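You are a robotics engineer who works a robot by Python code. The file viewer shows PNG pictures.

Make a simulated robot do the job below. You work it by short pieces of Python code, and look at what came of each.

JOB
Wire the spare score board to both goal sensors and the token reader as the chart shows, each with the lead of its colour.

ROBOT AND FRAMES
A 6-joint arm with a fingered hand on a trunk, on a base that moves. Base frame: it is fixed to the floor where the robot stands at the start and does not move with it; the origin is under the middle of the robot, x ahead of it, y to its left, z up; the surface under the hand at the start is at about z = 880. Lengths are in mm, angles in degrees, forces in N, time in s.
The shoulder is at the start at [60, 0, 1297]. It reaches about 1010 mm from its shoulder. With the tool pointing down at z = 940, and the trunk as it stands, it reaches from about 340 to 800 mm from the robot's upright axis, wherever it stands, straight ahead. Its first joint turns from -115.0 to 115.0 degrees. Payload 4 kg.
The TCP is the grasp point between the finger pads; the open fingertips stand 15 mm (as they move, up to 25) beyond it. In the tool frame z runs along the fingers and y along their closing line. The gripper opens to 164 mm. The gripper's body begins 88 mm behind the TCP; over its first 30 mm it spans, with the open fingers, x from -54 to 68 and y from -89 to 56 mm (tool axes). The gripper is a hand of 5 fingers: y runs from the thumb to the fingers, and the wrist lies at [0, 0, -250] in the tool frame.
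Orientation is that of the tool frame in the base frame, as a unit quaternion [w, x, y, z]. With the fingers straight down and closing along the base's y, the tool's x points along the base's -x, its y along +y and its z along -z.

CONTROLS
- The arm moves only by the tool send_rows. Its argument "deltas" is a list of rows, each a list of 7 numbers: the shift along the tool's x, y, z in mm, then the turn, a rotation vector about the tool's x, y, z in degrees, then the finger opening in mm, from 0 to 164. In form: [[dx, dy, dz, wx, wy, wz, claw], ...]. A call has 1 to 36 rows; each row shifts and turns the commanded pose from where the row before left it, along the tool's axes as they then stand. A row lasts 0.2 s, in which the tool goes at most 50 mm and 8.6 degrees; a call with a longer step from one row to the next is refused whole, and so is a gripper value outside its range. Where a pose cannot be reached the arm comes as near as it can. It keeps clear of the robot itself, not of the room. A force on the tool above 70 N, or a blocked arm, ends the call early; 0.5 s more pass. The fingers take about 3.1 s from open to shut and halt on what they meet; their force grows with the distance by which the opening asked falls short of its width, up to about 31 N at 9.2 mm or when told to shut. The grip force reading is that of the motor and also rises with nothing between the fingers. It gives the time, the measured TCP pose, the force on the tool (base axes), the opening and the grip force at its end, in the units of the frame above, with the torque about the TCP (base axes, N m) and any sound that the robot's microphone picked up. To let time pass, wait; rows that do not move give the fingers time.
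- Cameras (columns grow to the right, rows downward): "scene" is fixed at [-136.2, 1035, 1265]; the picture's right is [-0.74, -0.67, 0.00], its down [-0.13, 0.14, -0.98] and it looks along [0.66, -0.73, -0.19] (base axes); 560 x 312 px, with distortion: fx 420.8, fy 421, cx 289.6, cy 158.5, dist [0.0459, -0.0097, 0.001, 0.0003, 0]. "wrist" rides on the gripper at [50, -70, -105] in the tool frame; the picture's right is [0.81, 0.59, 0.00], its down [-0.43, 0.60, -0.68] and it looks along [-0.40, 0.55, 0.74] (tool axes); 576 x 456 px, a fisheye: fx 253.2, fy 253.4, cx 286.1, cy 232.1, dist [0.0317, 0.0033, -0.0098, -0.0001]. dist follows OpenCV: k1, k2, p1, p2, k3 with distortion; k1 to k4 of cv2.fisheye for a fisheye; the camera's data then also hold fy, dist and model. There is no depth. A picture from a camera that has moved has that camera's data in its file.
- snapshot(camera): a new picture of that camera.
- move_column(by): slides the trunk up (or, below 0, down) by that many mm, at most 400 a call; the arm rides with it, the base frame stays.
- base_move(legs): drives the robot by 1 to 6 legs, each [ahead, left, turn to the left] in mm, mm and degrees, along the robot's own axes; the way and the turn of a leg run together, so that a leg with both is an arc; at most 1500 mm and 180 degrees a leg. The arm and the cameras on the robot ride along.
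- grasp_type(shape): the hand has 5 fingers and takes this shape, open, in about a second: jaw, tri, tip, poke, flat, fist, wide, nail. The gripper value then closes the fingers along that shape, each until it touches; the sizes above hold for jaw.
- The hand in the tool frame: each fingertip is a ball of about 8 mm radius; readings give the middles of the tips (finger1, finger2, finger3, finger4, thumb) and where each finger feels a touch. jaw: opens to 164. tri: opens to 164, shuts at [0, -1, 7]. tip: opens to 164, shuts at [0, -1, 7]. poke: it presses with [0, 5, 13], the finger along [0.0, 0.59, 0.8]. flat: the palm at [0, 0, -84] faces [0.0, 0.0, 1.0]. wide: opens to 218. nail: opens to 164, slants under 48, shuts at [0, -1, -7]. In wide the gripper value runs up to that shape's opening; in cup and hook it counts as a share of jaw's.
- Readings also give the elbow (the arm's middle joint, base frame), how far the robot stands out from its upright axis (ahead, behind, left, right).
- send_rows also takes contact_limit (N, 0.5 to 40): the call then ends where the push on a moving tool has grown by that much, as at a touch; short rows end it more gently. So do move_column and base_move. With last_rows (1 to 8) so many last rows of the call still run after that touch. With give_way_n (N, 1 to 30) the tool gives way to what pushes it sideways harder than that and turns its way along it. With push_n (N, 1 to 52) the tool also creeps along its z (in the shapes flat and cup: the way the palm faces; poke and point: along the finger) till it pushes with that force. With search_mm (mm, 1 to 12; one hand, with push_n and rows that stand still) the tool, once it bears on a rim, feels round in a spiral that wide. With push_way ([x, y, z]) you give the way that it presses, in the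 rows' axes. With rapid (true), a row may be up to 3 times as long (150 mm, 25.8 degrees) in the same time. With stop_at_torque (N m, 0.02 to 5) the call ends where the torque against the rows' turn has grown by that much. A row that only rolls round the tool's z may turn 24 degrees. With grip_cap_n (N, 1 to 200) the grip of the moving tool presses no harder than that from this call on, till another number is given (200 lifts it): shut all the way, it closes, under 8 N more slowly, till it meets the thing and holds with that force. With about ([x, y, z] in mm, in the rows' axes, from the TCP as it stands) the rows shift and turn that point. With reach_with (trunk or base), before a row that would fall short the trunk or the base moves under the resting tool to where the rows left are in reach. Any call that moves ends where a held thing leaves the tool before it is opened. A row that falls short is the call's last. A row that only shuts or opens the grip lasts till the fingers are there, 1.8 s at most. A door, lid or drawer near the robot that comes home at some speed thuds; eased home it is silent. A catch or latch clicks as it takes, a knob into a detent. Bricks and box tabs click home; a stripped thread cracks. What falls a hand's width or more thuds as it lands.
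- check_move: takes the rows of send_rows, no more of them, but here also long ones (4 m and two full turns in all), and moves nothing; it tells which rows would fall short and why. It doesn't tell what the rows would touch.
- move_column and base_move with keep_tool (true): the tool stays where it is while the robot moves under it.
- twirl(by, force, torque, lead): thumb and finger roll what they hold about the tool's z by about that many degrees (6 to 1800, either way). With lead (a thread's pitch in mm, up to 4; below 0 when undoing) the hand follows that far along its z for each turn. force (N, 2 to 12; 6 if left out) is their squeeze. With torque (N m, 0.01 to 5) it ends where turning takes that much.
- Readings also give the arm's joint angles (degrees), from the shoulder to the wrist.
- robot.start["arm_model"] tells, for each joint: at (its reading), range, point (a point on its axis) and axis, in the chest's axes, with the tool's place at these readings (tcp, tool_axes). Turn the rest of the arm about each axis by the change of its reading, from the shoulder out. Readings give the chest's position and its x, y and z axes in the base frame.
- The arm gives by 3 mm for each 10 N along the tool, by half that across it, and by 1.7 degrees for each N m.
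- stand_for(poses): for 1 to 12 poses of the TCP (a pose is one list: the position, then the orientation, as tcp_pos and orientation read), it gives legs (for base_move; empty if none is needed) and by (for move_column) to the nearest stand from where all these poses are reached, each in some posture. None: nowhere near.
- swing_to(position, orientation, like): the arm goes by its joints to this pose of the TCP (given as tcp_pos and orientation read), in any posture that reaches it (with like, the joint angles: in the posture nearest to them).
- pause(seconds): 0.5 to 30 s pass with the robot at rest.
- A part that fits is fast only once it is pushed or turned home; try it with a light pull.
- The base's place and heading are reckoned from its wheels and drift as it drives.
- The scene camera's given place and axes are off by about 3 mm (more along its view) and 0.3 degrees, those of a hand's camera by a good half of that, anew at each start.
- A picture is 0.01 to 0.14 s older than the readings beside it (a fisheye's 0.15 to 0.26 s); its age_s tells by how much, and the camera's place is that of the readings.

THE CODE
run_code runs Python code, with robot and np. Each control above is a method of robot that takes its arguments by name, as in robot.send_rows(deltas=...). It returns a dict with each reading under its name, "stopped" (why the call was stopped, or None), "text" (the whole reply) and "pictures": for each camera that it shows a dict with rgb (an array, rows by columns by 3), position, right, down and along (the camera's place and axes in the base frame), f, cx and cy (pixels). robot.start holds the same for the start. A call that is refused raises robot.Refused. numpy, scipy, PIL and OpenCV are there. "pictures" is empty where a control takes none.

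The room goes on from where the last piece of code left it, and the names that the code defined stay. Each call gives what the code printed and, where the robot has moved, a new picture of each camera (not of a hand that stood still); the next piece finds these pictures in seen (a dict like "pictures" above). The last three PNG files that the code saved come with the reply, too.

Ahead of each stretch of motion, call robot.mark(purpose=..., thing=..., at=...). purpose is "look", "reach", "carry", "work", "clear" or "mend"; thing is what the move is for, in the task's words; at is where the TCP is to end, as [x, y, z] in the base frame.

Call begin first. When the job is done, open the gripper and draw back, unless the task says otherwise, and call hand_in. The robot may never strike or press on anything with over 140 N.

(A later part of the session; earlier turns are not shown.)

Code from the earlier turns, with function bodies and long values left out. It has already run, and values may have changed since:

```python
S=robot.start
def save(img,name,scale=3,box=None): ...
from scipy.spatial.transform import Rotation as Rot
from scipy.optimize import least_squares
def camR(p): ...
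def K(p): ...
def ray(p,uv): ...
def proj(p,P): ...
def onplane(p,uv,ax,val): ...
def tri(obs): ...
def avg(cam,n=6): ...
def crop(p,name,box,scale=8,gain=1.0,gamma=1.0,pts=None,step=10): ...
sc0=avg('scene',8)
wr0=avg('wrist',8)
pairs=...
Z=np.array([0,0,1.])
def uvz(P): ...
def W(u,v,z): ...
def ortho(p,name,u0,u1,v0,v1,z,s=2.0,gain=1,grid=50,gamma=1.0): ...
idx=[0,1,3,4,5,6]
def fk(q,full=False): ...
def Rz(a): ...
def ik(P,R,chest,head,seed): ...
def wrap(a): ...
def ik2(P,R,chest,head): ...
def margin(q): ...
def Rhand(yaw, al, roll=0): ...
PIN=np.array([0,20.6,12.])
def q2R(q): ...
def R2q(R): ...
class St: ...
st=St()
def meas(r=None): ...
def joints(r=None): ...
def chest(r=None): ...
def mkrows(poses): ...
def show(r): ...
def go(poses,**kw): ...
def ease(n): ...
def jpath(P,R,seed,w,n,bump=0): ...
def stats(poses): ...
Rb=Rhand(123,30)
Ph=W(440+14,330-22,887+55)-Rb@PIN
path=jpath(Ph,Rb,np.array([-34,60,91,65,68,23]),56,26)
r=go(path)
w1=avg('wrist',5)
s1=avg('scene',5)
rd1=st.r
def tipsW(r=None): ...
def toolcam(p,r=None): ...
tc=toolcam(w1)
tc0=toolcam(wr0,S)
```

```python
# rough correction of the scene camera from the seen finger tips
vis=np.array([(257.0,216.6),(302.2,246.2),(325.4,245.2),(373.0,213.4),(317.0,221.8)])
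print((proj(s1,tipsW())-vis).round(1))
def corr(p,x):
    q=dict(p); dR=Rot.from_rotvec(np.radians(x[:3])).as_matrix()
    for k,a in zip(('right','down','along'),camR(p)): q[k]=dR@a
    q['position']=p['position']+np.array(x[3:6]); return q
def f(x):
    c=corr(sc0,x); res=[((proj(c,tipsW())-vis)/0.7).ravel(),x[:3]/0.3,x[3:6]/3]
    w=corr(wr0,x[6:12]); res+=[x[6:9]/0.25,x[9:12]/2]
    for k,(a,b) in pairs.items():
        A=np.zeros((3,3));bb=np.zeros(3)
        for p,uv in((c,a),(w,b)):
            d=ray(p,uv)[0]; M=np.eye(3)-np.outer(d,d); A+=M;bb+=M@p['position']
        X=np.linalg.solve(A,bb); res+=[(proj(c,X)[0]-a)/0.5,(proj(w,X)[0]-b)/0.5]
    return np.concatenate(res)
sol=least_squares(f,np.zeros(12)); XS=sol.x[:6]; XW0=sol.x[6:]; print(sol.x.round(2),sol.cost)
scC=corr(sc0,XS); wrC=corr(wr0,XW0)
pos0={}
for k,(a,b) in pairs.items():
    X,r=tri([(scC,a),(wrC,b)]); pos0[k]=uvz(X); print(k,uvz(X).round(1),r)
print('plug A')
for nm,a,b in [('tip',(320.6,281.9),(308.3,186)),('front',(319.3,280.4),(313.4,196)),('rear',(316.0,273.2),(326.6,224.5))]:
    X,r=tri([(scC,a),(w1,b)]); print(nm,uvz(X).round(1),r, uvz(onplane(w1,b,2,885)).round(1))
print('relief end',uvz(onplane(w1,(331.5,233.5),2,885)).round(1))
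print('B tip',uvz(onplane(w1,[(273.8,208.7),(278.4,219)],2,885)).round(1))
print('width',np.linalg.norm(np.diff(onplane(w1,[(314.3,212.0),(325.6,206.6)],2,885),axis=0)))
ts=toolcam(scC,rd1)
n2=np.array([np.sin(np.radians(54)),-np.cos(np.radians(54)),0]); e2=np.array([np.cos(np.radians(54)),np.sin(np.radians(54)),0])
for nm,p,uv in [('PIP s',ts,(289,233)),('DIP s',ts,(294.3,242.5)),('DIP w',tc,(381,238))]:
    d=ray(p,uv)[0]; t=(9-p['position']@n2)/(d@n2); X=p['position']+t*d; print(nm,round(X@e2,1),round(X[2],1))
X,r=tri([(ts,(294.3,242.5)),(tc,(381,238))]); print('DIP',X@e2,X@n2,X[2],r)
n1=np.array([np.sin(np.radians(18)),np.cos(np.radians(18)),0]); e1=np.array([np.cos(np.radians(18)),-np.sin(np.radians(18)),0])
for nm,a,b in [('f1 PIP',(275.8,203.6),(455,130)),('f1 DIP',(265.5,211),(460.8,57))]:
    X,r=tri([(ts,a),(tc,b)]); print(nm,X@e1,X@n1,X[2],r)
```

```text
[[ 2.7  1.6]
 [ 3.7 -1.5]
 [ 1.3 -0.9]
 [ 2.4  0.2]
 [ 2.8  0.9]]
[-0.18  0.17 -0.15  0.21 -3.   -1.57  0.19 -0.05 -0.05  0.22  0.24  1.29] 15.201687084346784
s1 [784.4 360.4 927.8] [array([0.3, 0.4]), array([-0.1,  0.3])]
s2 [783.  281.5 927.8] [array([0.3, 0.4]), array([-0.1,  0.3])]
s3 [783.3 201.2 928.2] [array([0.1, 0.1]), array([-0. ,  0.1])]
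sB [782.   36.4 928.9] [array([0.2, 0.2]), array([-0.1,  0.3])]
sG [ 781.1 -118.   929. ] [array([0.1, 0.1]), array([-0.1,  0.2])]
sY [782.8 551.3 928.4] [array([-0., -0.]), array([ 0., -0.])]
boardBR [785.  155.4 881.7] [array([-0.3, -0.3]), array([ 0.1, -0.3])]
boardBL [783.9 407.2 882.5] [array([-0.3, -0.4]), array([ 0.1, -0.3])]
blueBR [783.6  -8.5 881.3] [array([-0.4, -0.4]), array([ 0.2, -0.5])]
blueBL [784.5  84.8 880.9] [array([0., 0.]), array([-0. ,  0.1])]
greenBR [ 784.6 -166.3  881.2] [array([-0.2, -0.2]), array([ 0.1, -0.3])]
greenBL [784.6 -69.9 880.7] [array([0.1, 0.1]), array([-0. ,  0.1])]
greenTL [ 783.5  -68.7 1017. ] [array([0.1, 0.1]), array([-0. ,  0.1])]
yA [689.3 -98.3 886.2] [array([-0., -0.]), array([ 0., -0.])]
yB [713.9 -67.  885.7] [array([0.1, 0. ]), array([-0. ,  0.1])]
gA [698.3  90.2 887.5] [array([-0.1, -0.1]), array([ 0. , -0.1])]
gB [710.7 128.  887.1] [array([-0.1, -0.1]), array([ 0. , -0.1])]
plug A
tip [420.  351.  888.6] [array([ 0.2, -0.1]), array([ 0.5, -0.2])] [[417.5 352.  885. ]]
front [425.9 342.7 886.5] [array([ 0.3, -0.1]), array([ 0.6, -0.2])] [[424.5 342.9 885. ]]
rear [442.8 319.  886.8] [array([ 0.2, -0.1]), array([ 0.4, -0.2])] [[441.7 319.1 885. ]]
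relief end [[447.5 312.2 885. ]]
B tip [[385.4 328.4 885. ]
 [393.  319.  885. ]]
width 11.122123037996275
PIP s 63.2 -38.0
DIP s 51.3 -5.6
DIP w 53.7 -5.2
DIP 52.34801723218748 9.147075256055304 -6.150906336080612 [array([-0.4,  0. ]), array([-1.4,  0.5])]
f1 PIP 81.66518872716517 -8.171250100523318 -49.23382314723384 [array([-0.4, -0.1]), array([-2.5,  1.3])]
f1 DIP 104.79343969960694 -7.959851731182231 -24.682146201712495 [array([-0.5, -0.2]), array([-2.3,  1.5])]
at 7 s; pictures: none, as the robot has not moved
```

```python
CAMT=dict(tc); CAMT['position']=np.array([50,-70,-105.])
for k in('right','down','along'): CAMT[k]=(tc[k]+tc0[k])/2
def wcam(p,P,R):
    q=dict(p); q['position']=P+R@CAMT['position']
    for k in('right','down','along'): q[k]=R@CAMT[k]
    return q
def ballpts(cam,C,rad,n=24):
    d=C-cam['position']; D=np.linalg.norm(d); d=d/D
    a=np.cross(d,[0.3,0.5,0.8]); a/=np.linalg.norm(a); b=np.cross(d,a)
    t=np.linspace(0,2*np.pi,n,endpoint=False); rr=rad/np.sqrt(1-(rad/D)**2)
    return proj(cam,C+rr*(np.cos(t)[:,None]*a+np.sin(t)[:,None]*b))
AZ=np.radians([-18,54,126,198,270])
def tipT(i,r,z=7): return np.array([r*np.cos(AZ[i]),r*np.sin(AZ[i]),z])
pts=np.vstack([ballpts(CAMT,tipT(i,36.3),9.75) for i in(1,2,4)]+[ballpts(CAMT,tipT(0,118.9,-10.8),9.75)])
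crop(w1,'a.png',(200,120,400,300),7,pts=pts)
pts=np.vstack([ballpts(CAMT,tipT(i,90),9.75) for i in(0,1,2,4)])
crop(wr0,'b.png',(100,30,480,340),4,pts=pts,gamma=0.6,step=20)
for nm,uv,n in [('th PIP',(183,151),(1,0,0)),('th DIP',(238,156),(1,0,0)),('f2 DIP',(381,238),n2),('f1 PIP',(455,130),-n1),('f1 DIP',(460.8,57),-n1)]:
    d=ray(CAMT,uv)[0]; n=np.array(n,float)
    for hw in(8,9.5):
        X=CAMT['position']+d*(hw-CAMT['position']@n)/(d@n); X=X-hw*n; print(nm,hw,np.hypot(X[0],X[1]).round(1),X[2].round(1))
```

```text
th PIP 8 64.6 -37.7
th PIP 9.5 64.8 -40.1
th DIP 8 45.8 -11.0
th DIP 9.5 46.7 -14.3
f2 DIP 8 52.7 -6.7
f2 DIP 9.5 51.1 -8.7
f1 PIP 8 81.0 -50.3
f1 PIP 9.5 80.6 -52.2
f1 DIP 8 104.6 -25.8
f1 DIP 9.5 103.3 -28.6
at 7 s; pictures: a.png, b.png
```

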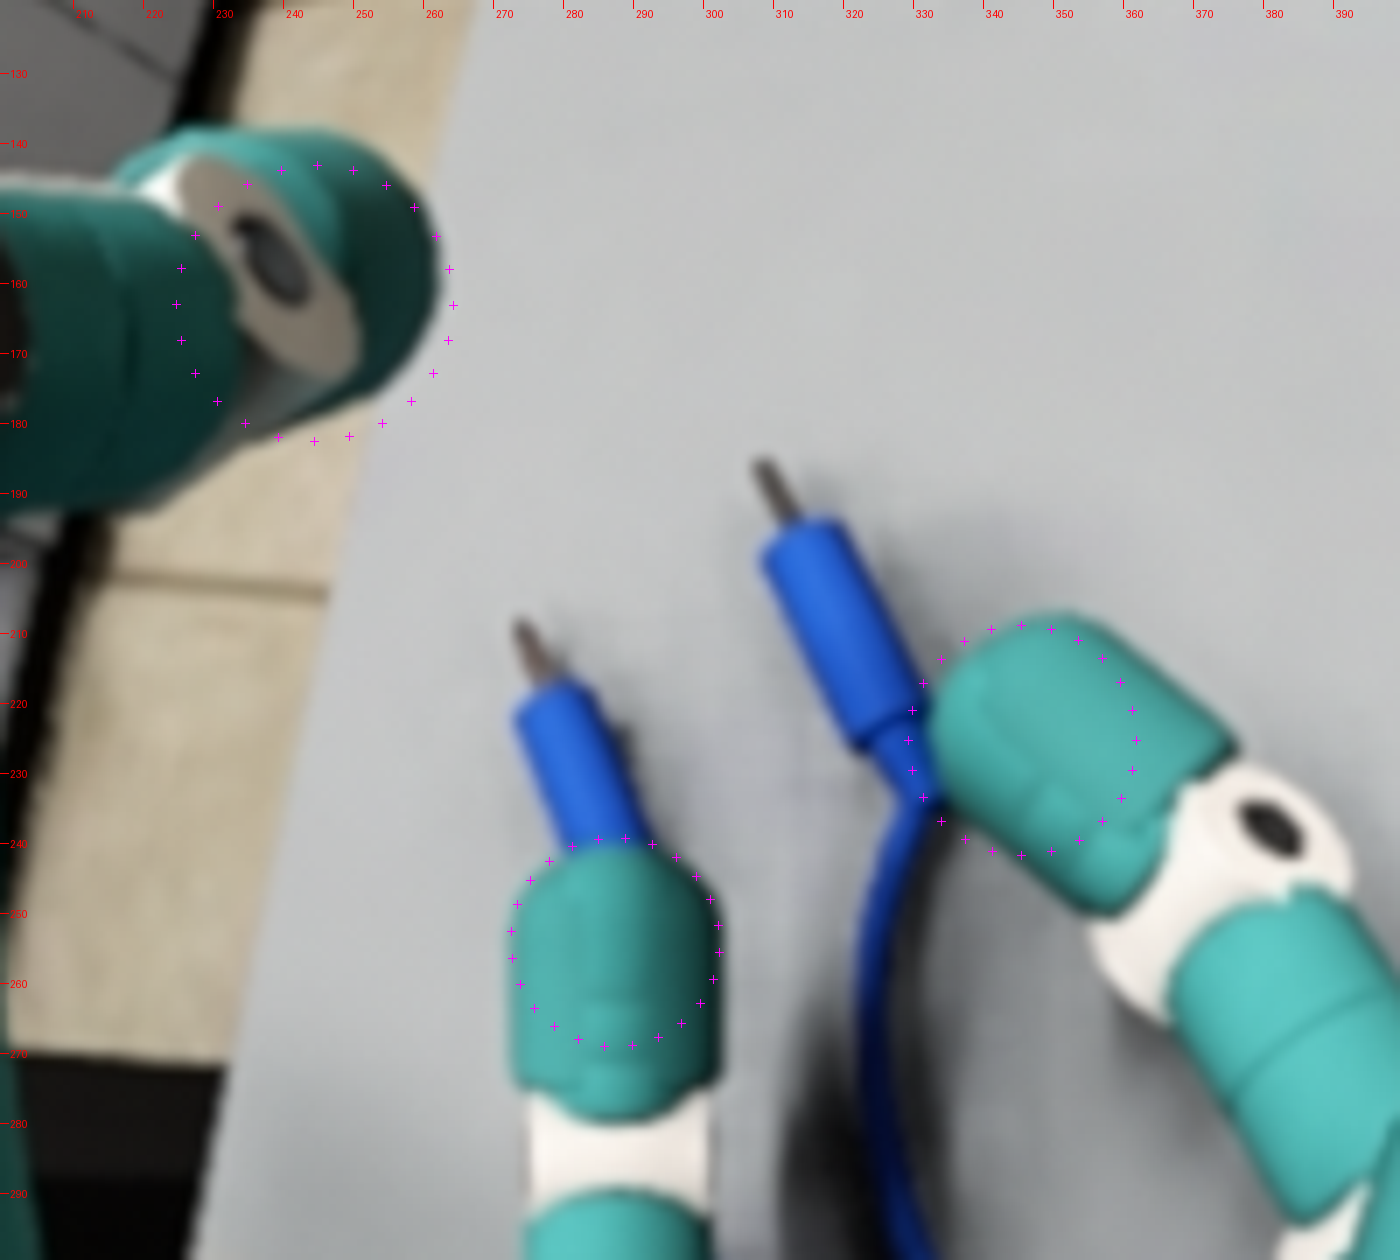

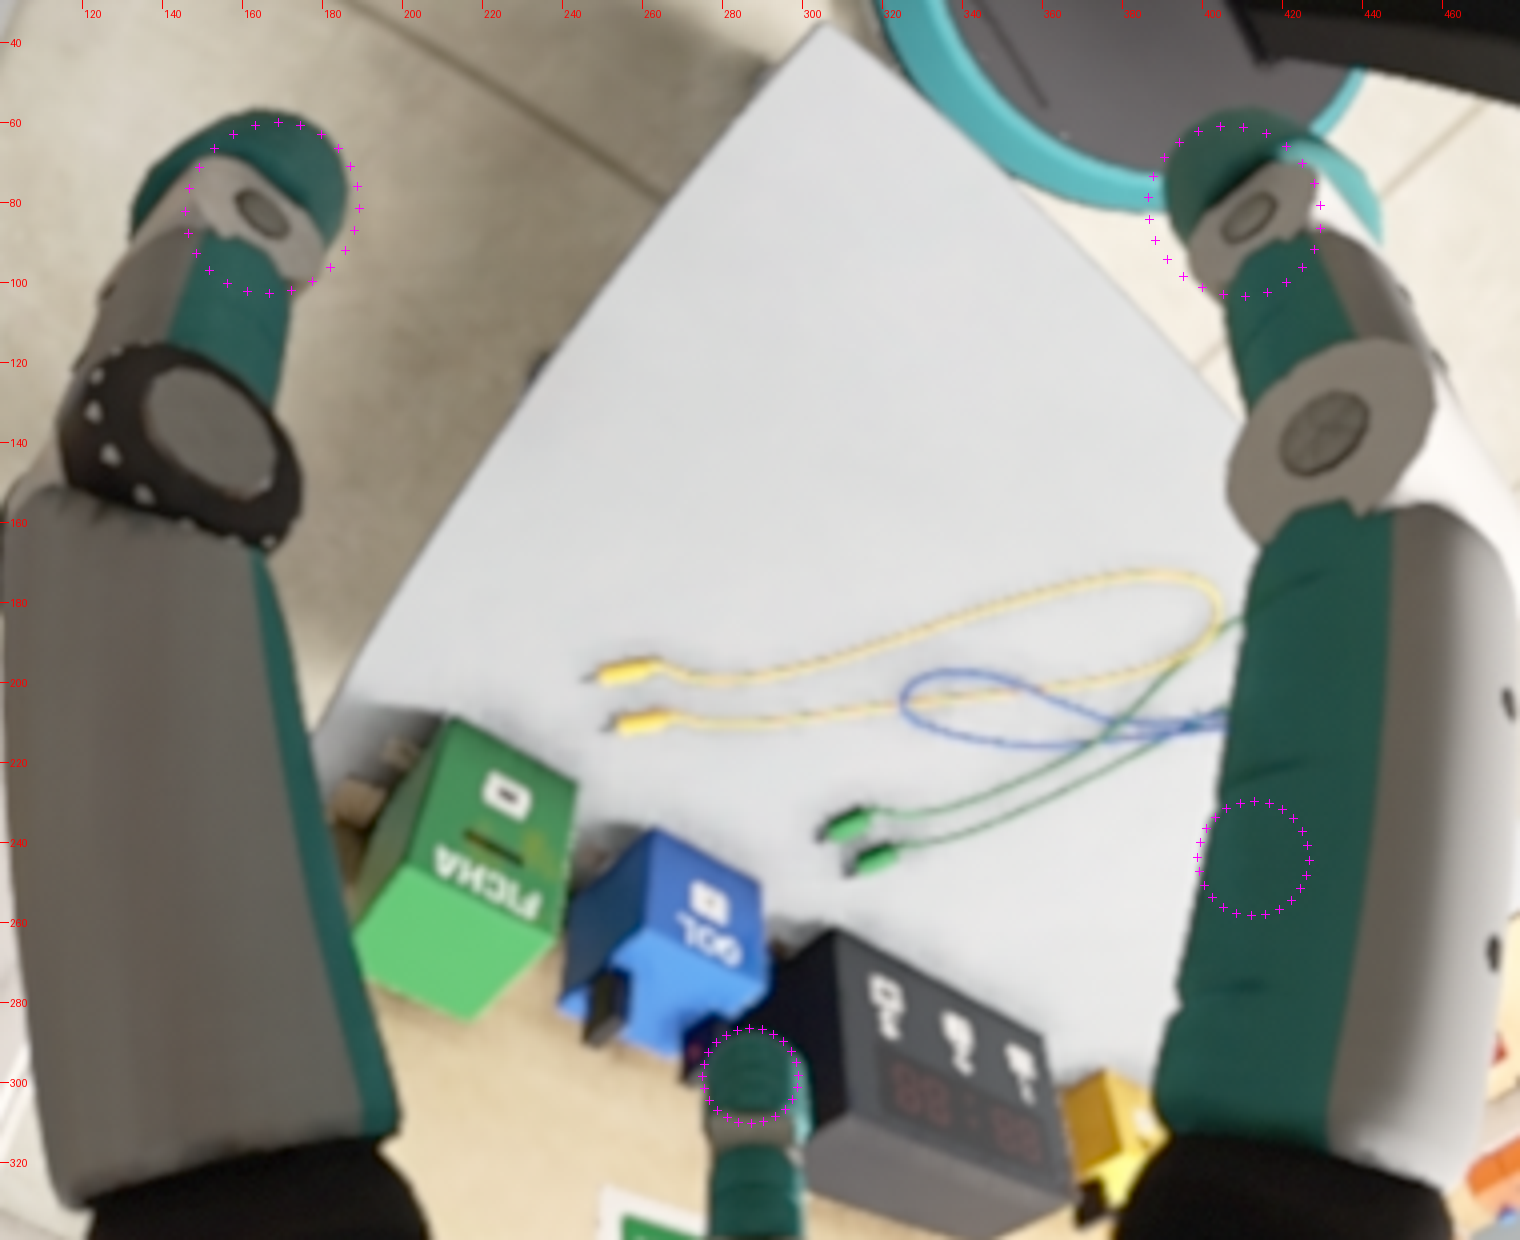

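```python
ZT=881.0
def pinT(w): return np.array([0,0.809*(w/2+8),7.])
def cpath(P,R,w,n,ref=np.zeros(3),P0=None,R0_=None,w0=None,bump=0):
    # straight way of the tool point ref, from the commanded pose
    P0=st.P if P0 is None else P0; Ra=st.R if R0_ is None else R0_; w0=st.w if w0 is None else w0
    a=P0+Ra@ref; b=P+R@ref; rv=Rot.from_matrix(R@Ra.T).as_rotvec(); out=[]
    for i,s in enumerate(ease(n) if n>2 else np.arange(1,n+1)/n):
        r=Rot.from_rotvec(rv*s).as_matrix()@Ra
        out.append((a+(b-a)*s+Z*bump*np.sin(np.pi*s)-r@ref,r,w))
    return out
def sync():
    st.P,st.R=meas()
def hd(yaw): return W(np.cos(np.radians(yaw)),np.sin(np.radians(yaw)),0)
c1=wcam(w1,*meas(rd1))
for nm,a,b in [('tip',(320.6,281.9),(308.3,186)),('front',(319.3,280.4),(313.4,196)),('rear',(316.0,273.2),(326.6,224.5))]:
    X,r=tri([(scC,a),(c1,b)]); print(nm,uvz(X).round(1),r, uvz(onplane(c1,b,2,ZT+5.5)).round(1))
tip,rear=onplane(c1,[(308.3,186),(326.6,224.5)],2,ZT+5.5); d=uvz(tip-rear); yawA=np.degrees(np.arctan2(d[1],d[0])); print(yawA,np.linalg.norm(d))
sync()
Rg=Rhand(yawA,42); G=rear+4*hd(yawA); G[2]=ZT+22
Pg=G-Rg@pinT(50)
path=cpath(Pg,Rg,50,7,ref=pinT(50)); stats(path)
print(robot.check_move(deltas=mkrows(path))['text'])
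robot.mark(purpose='reach',thing='blue lead, first plug',at=Pg.tolist())
r=go(path)
w2=avg('wrist',5); rd2=st.r; c2=wcam(w2,*meas())
crop(w2,'a.png',(250,160,410,310),8,pts=proj(c2,[tip,rear]))
```

```text
tip [419.7 350.  888.5] [array([ 0.6, -0.2]), array([ 1.3, -0.5])] [[417.4 350.2 886.5]]
front [425.5 341.7 886.4] [array([ 0.7, -0.2]), array([ 1.4, -0.5])] [[424.3 341.2 886.5]]
rear [442.5 317.9 886.6] [array([ 0.5, -0.2]), array([ 1.3, -0.4])] [[441.4 317.4 886.5]]
126.27233488533757 40.64082653890916
n 7 max step 9.4 2.4
every row is in reach
fingertips at the last pose, as now bent (base frame): [[382.0, 537.0, 963.0], [350.0, 445.0, 902.0], [324.0, 412.0, 902.0], [243.0, 359.0, 963.0], [303.0, 455.0, 951.0]]
t 9.0 stopped None | tcp uvz [432.5 331.5 926.7] err [ 0.9  0.7 -0.8] [-0.4  0.1  0.2]
  F uvz [-0.7  0.3  0.2] T [-0.03, -0.02, -0.01] w 48.9 ff 0.1 q [-38.   58.3  97.5  58.4  57.5  28.2] chest z 1296.9
  tips [[106.0, -33.4, -4.9], [20.1, 27.0, 7.0], [-18.8, 26.9, 6.4], [-111.6, -36.9, -11.5], [-0.1, -33.4, 7.3]]
   joints allow a turn about the tool's z of : [140.0, -200.0]
at 9 s; pictures: scene, wrist, a.png
```

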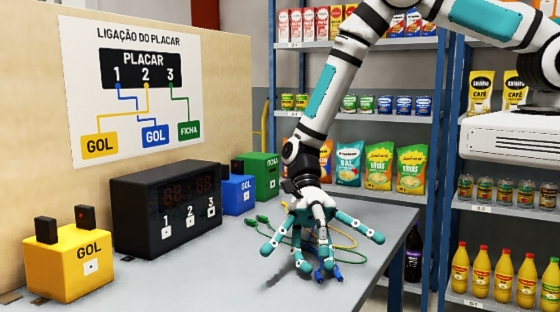

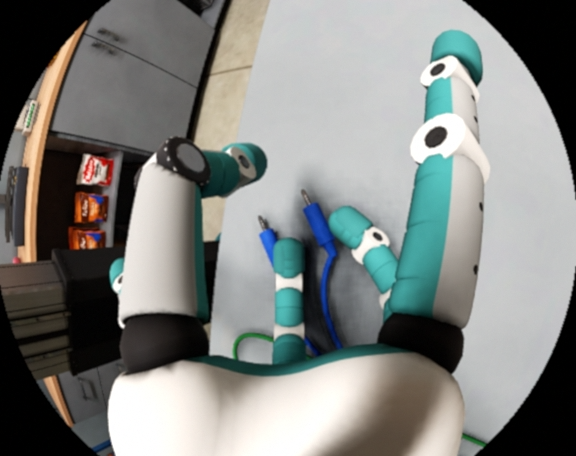

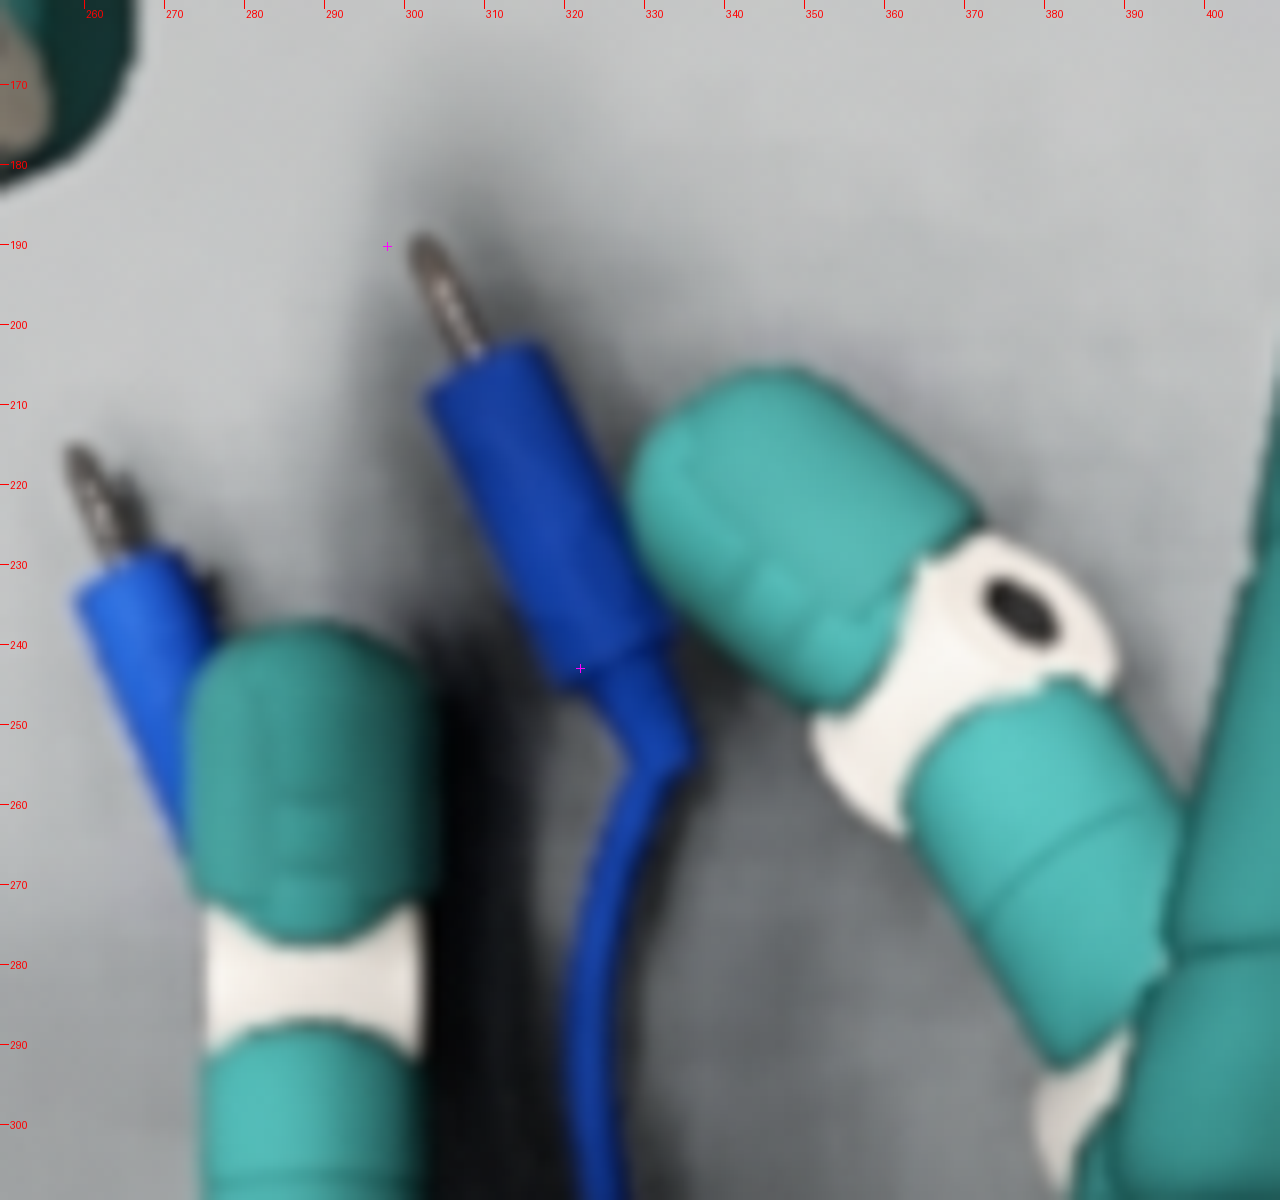

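```python
t2=toolcam(w2); print({k:np.round(t2[k],3) for k in('position','right','down','along')})
cc=wcam(w2,st.P,st.R)
obs={'tip':((320.6,281.9),(308.3,186),(302.3,190)),'front':((319.3,280.4),(313.4,196),(309.5,205.8)),'rear':((316.0,273.2),(326.6,224.5),(326.0,242.3)),'Btip':((341,279.6),(273.8,208.7),(258.7,215.8))}
for nm,(a,b,c) in obs.items():
    for lab,(p1,p2) in {'meas':(c1,c2),'given':(w1,w2),'cmd':(c1,cc)}.items():
        X,r=tri([(scC,a),(p1,b),(p2,c)]); print(nm,lab,uvz(X).round(1),r,uvz(onplane(p2,c,2,ZT+5.5)).round(1))
s2=avg('scene',5)
crop(s2,'b.png',(280,230,360,295),14,pts=proj(scC,tipsW()))
for z in(884,886.5,889):
    a=onplane(c2,[(302.5,209),(316.5,202.5),(318.8,245.5),(333.3,239)],2,z); print(z,np.linalg.norm(a[0]-a[1]),np.linalg.norm(a[2]-a[3]),np.linalg.norm(a[0]-a[2]))
```

```text
{'position': array([  50.591,  -68.806, -104.625]), 'right': array([ 0.81 ,  0.586, -0.003]), 'down': array([-0.434,  0.595, -0.677]), 'along': array([-0.395,  0.549,  0.736])}
tip meas [420.2 350.2 888.3] [array([ 0.3, -0.1]), array([ 1.9, -0.6]), array([-1.7,  0.4])] [[420.6 350.8 886.5]]
tip given [421.2 350.5 888.1] [array([-0.3, -0. ]), array([1.9, 0.5]), array([-3. , -0.5])] [[422.8 350.6 886.5]]
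tip cmd [419.9 350.1 888.4] [array([ 0.5, -0.2]), array([ 1.5, -0.5]), array([-0.7,  0.2])] [[419.5 350.5 886.5]]
front meas [426.3 341.1 886. ] [array([ 0.4, -0.3]), array([2.3, 0.3]), array([-1.7, -0.9])] [[427.9 340.7 886.5]]
front given [427.3 341.5 885.9] [array([-0.2, -0.2]), array([2.2, 1.4]), array([-3.1, -1.8])] [[430.  340.6 886.5]]
front cmd [426.  341.  886.2] [array([ 0.6, -0.3]), array([1.9, 0.4]), array([-0.7, -1.1])] [[426.8 340.3 886.5]]
rear meas [443.  318.1 886.4] [array([ 0.3, -0.1]), array([ 1.9, -0.5]), array([-1.5,  0.3])] [[444.  318.5 886.5]]
rear given [443.9 318.6 886.4] [array([-0.3, -0.1]), array([1.7, 0.6]), array([-2.8, -0.6])] [[445.9 318.5 886.5]]
rear cmd [442.7 317.9 886.5] [array([ 0.5, -0.2]), array([ 1.5, -0.4]), array([-0.4, -0. ])] [[443.  317.9 886.5]]
Btip meas [389.  326.7 889.3] [array([0.1, 0. ]), array([ 1.5, -0.5]), array([-1.7,  0.7])] [[388.6 327.4 886.5]]
Btip given [390.  327.2 888.9] [array([-0.5,  0.2]), array([1.5, 0.5]), array([-3.1, -0.1])] [[391.2 327.4 886.5]]
Btip cmd [388.7 326.7 889.5] [array([ 0.2, -0.1]), array([ 1.1, -0.5]), array([-0.8,  0.5])] [[387.4 327.  886.5]]
884 11.283386700667819 11.292321406679497 28.12585466743842
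886.5 11.112156646365635 11.120955764522648 27.699033204187785
889 10.940926592063407 10.949590122365798 27.27221174093716
at 9 s; pictures: b.png
```

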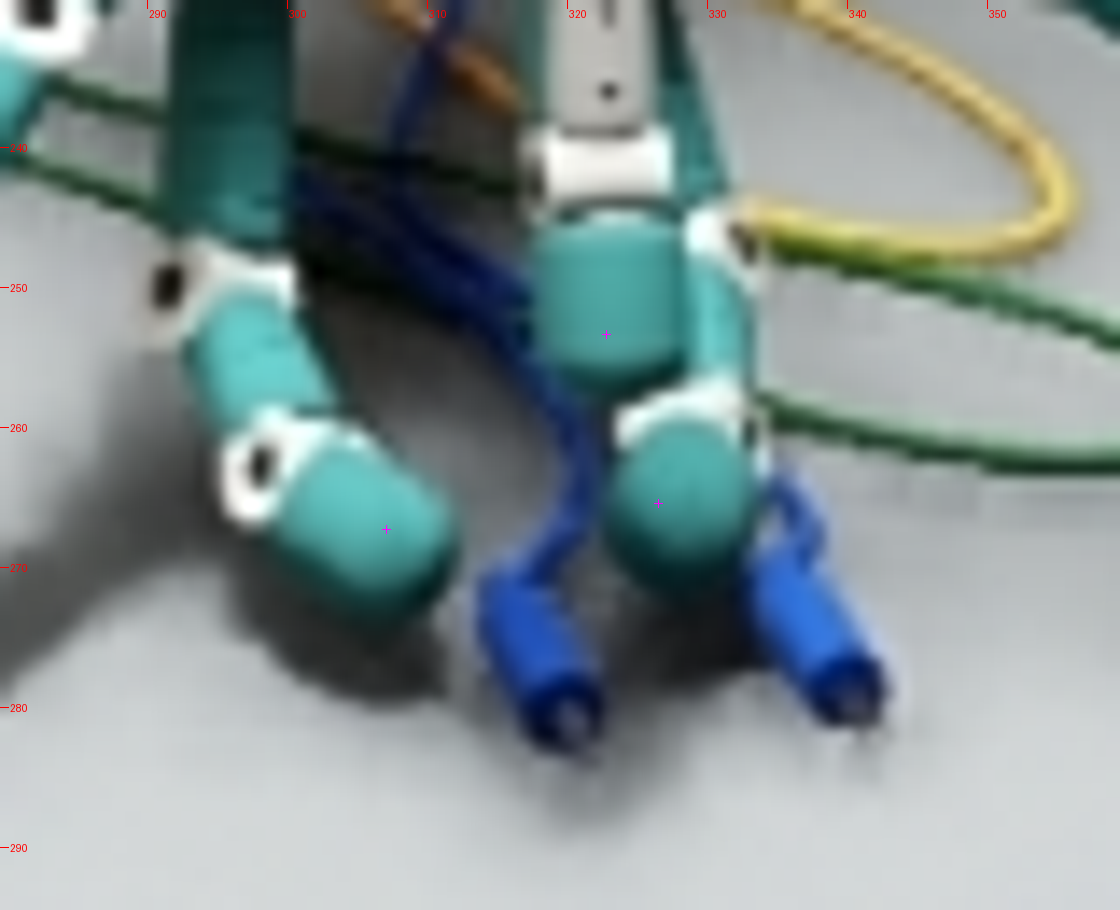

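```python
rear=W(443.0,317.9,886.5)
G=rear+4*hd(yawA)+0.5*hd(yawA-90); G[2]=896
Pg=G-Rg@pinT(42)
path=cpath(Pg,Rg,42,3,ref=pinT(42))
path+=[(Pg-Z*0.9*k,Rg,42) for k in range(1,12)]
robot.mark(purpose='reach',thing='blue lead, first plug',at=(Pg-Z*5).tolist())
Pprev,Rprev=st.P.copy(),st.R.copy()
r=go(path,contact_limit=2.5)
print(r['text']); print(uvz(tipsW()).round(1))
w3=avg('wrist',5); s3=avg('scene',5)
crop(w3,'a.png',(250,160,410,310),8)
crop(s3,'b.png',(280,230,360,295),14,pts=proj(scC,tipsW()))
```

```text
t 12.5 stopped stopped in row 14: the force on the tool changed by as much as was asked; the commanded pose now lies on the row's line, as far along as the tool got | tcp uvz [435.4 331.1 910.4] err [0.6 1.3 2.2] [-0.5  0.   0.2]
  F uvz [-0.2 -0.8  2.4] T [-0.03, 0.01, -0.02] w 41.2 ff 0.0 q [-37.9  60.8  95.5  58.6  57.2  27.7] chest z 1296.9
  tips [[113.3, -37.0, -10.3], [17.2, 22.9, 6.1], [-16.7, 22.7, 7.7], [-109.7, -35.8, -8.3], [-0.2, -29.8, 6.9]]
   touch : [None, [15.3, 29.6, 10.8], [-16.8, 30.1, 11.3], None, None]
   joints allow a turn about the tool's z of : [140.0, -200.0]
   stopped in row 14 : the force on the tool changed by as much as was asked; the commanded pose now lies on the row's line, as far along as the tool got
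clock: 12.5
tcp_pos: [329.0, 437.0, 910.4]
orientation: [-0.362, 0.822, 0.401, -0.181]
ft_force: [0.0, -0.8, 2.4]
torque: [-0.03, 0.01, -0.02]
width: 41.2
finger_force: 0.0
shape: tri
fingertips: [[113.3, -37.0, -10.3], [17.2, 22.9, 6.1], [-16.7, 22.7, 7.7], [-109.7, -35.8, -8.3], [-0.2, -29.8, 6.9]]
touch: [-, [15.3, 29.6, 10.8], [-16.8, 30.1, 11.3], -, -]
joint angles: [-37.9, 60.8, 0.0, 95.5, 58.6, 57.2, 27.7]
elbow: [316.4, 200.5, 1433.4]
joints allow a turn about the tool's z of: [140.0, -200.0]
trunk travel left (down, up): [-825.0, 165.0]
robot x, y, heading: [1.4, 2.0, -0.0]
stands out: [539.0, 308.0, 548.0, 308.0]
chest position: [2.1, 3.1, 1296.9]
chest axes: [[1.0, 0.0, -0.0014], [0.0, 1.0, -0.0023], [0.0014, 0.0023, 1.0]]
stopped in row 14: the force on the tool changed by as much as was asked; the commanded pose now lies on the row's line, as far along as the tool got
[[516.5 412.4 943.9]
 [455.6 332.5 889.2]
 [427.5 313.4 888.5]
 [336.7 280.6 943.3]
 [420.4 351.3 927.8]]
at 12 s; pictures: scene, wrist, a.png, b.png
```

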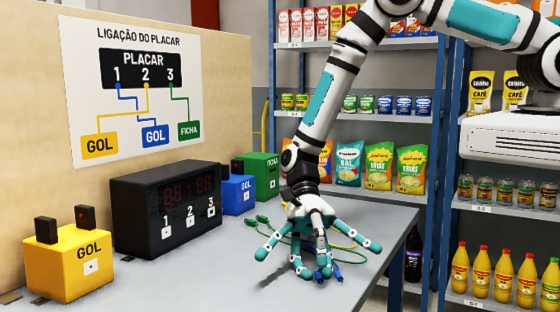

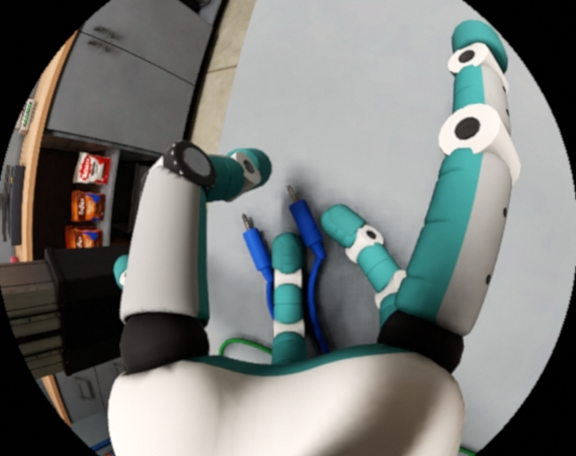

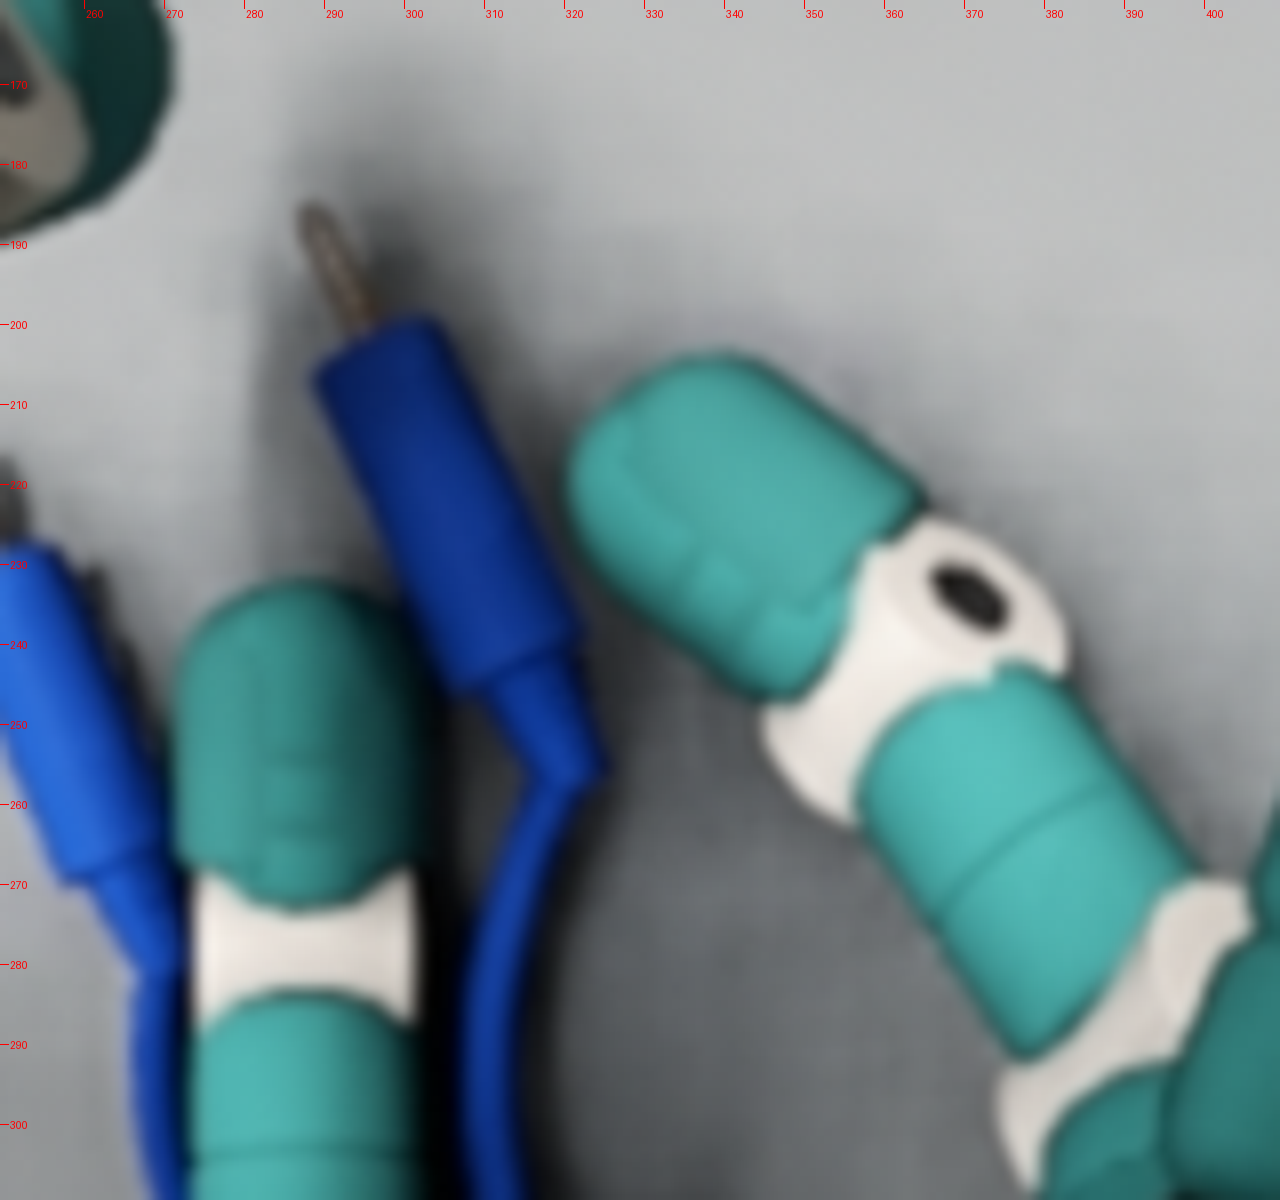

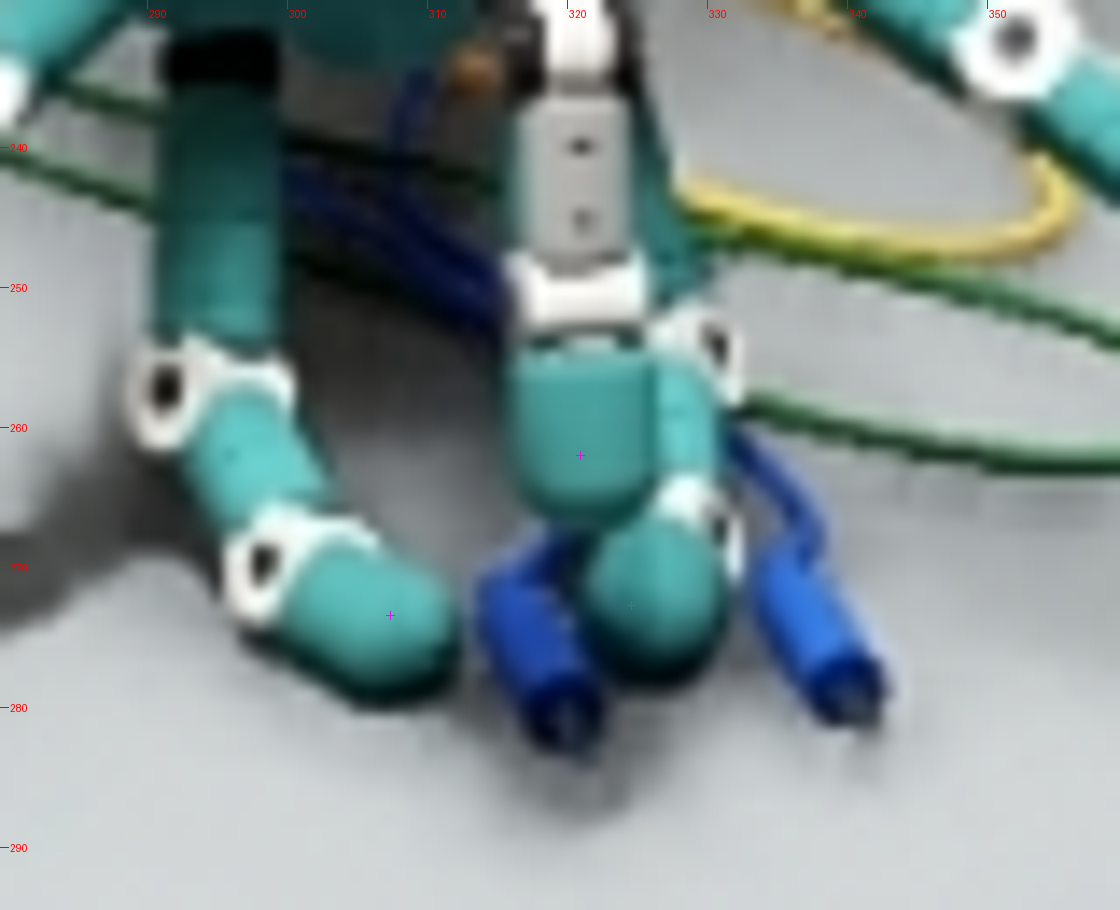

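```python
def closepath(w_contact,back=0.0,down=0.0,wend=0):
    P,R,w=st.P.copy(),st.R,st.w; G=P+R@pinT(w); out=[]
    h=R[:,2].copy(); h[2]=0; h/=np.linalg.norm(h)
    n=max(1,int((w-w_contact)//3.5)); 
    for k in range(1,n+1):
        wk=w+(w_contact-w)*k/n
        out.append((G-(h*back+Z*down)*k/n-R@pinT(wk),R,wk))
    out.append((out[-1][0],R,wend))
    return out
st.P=path[-1][0]+Z*1.3; st.R=Rg
path=closepath(30,back=0.5)
robot.mark(purpose='reach',thing='blue lead, first plug',at=path[-1][0].tolist())
r=go(path); print(uvz(tipsW()).round(1))
w4=avg('wrist',5); s4=avg('scene',5)
crop(w4,'a.png',(230,150,390,300),8)
crop(s4,'b.png',(280,230,360,295),14,pts=proj(scC,tipsW()))
```

```text
t 14.7 stopped None | tcp uvz [437.7 327.7 906.7] err [0.7 0.8 0.8] [-0.5  0.   0.2]
  F uvz [-0.8 -0.3  2.4] T [-0.01, 0.03, 0.04] w 7.1 ff 0.0 q [-37.4  61.4  95.2  58.4  57.3  27.3] chest z 1296.9
  tips [[105.3, -34.6, -4.4], [8.8, 7.8, 5.0], [-10.2, 5.9, 4.6], [-106.8, -33.7, -4.3], [-0.5, -3.7, 2.4]]
   touch : [None, None, [-6.2, 8.1, 10.7], None, None]
   joints allow a turn about the tool's z of : [140.0, -200.0]
[[510.7 406.4 934.5]
 [445.7 331.6 897.5]
 [429.8 321.1 899.3]
 [340.4 280.1 935.3]
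 [434.8 330.8 907.8]]
at 16 s; pictures: scene, wrist, a.png, b.png
```

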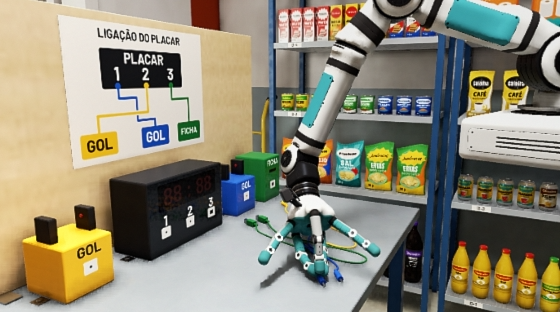

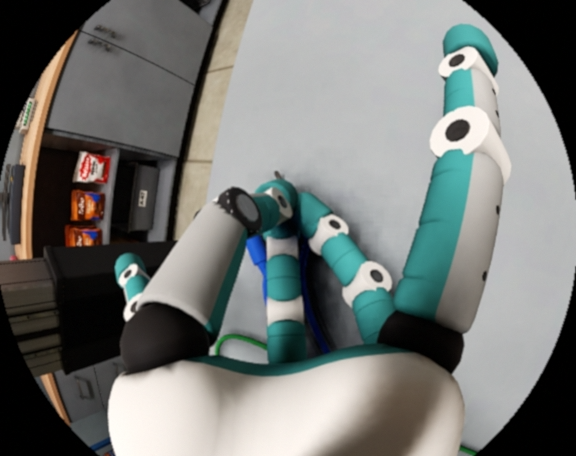

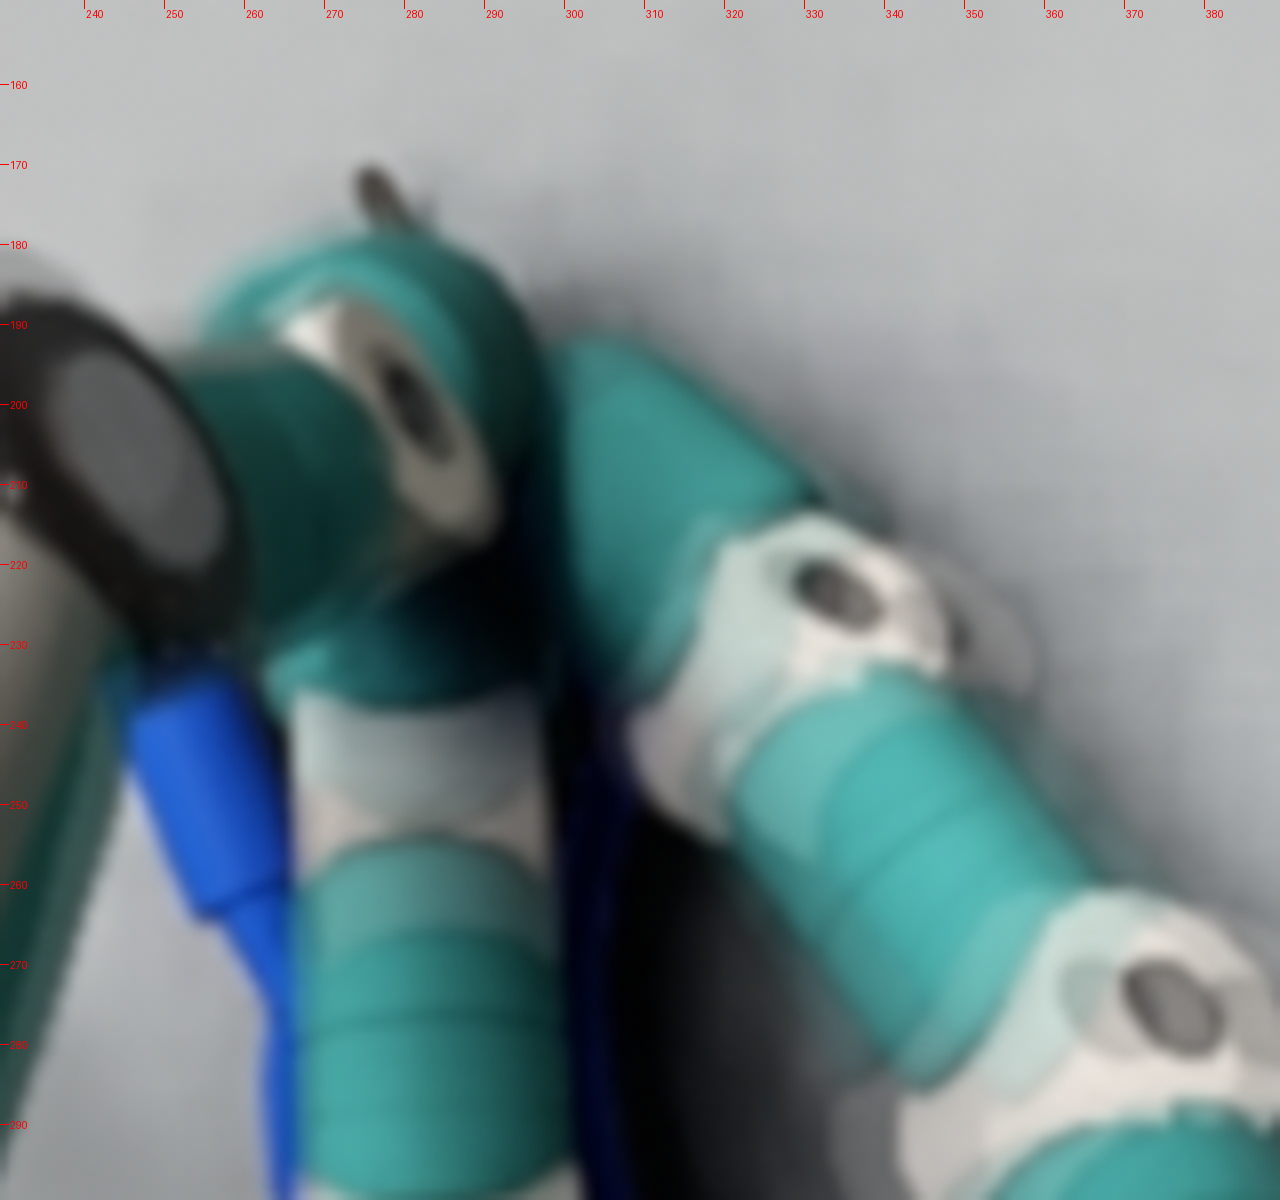

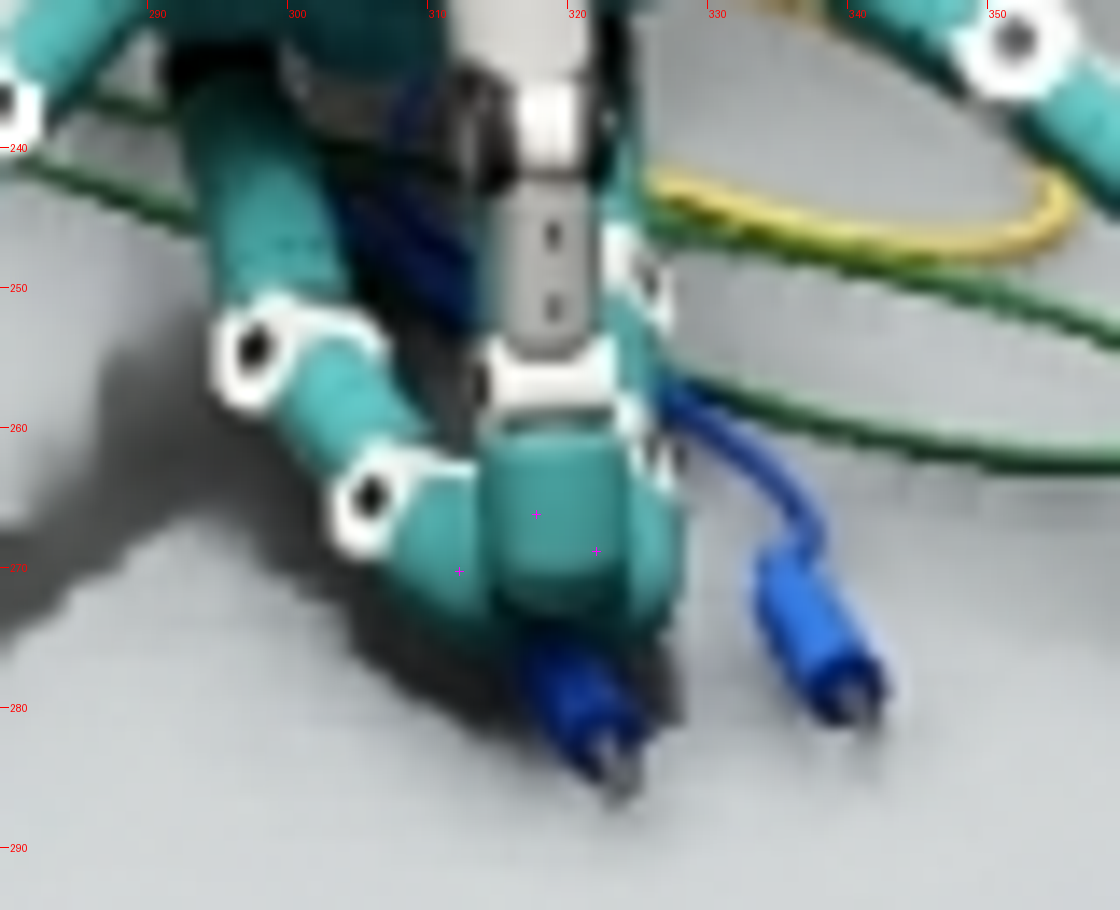

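```python
r=robot.snapshot(camera='wrist'); print(r.keys()); print(r['text'])
w5=avg('wrist',4); s5=avg('scene',4)
crop(w5,'a.png',(200,130,400,310),7,gamma=0.7)
crop(s5,'b.png',(280,230,360,295),14,gamma=0.8)
```

```text
dict_keys(['stopped', 'text', 'taken', 'pictures'])
taken
at 16 s; pictures: a.png, b.png
```

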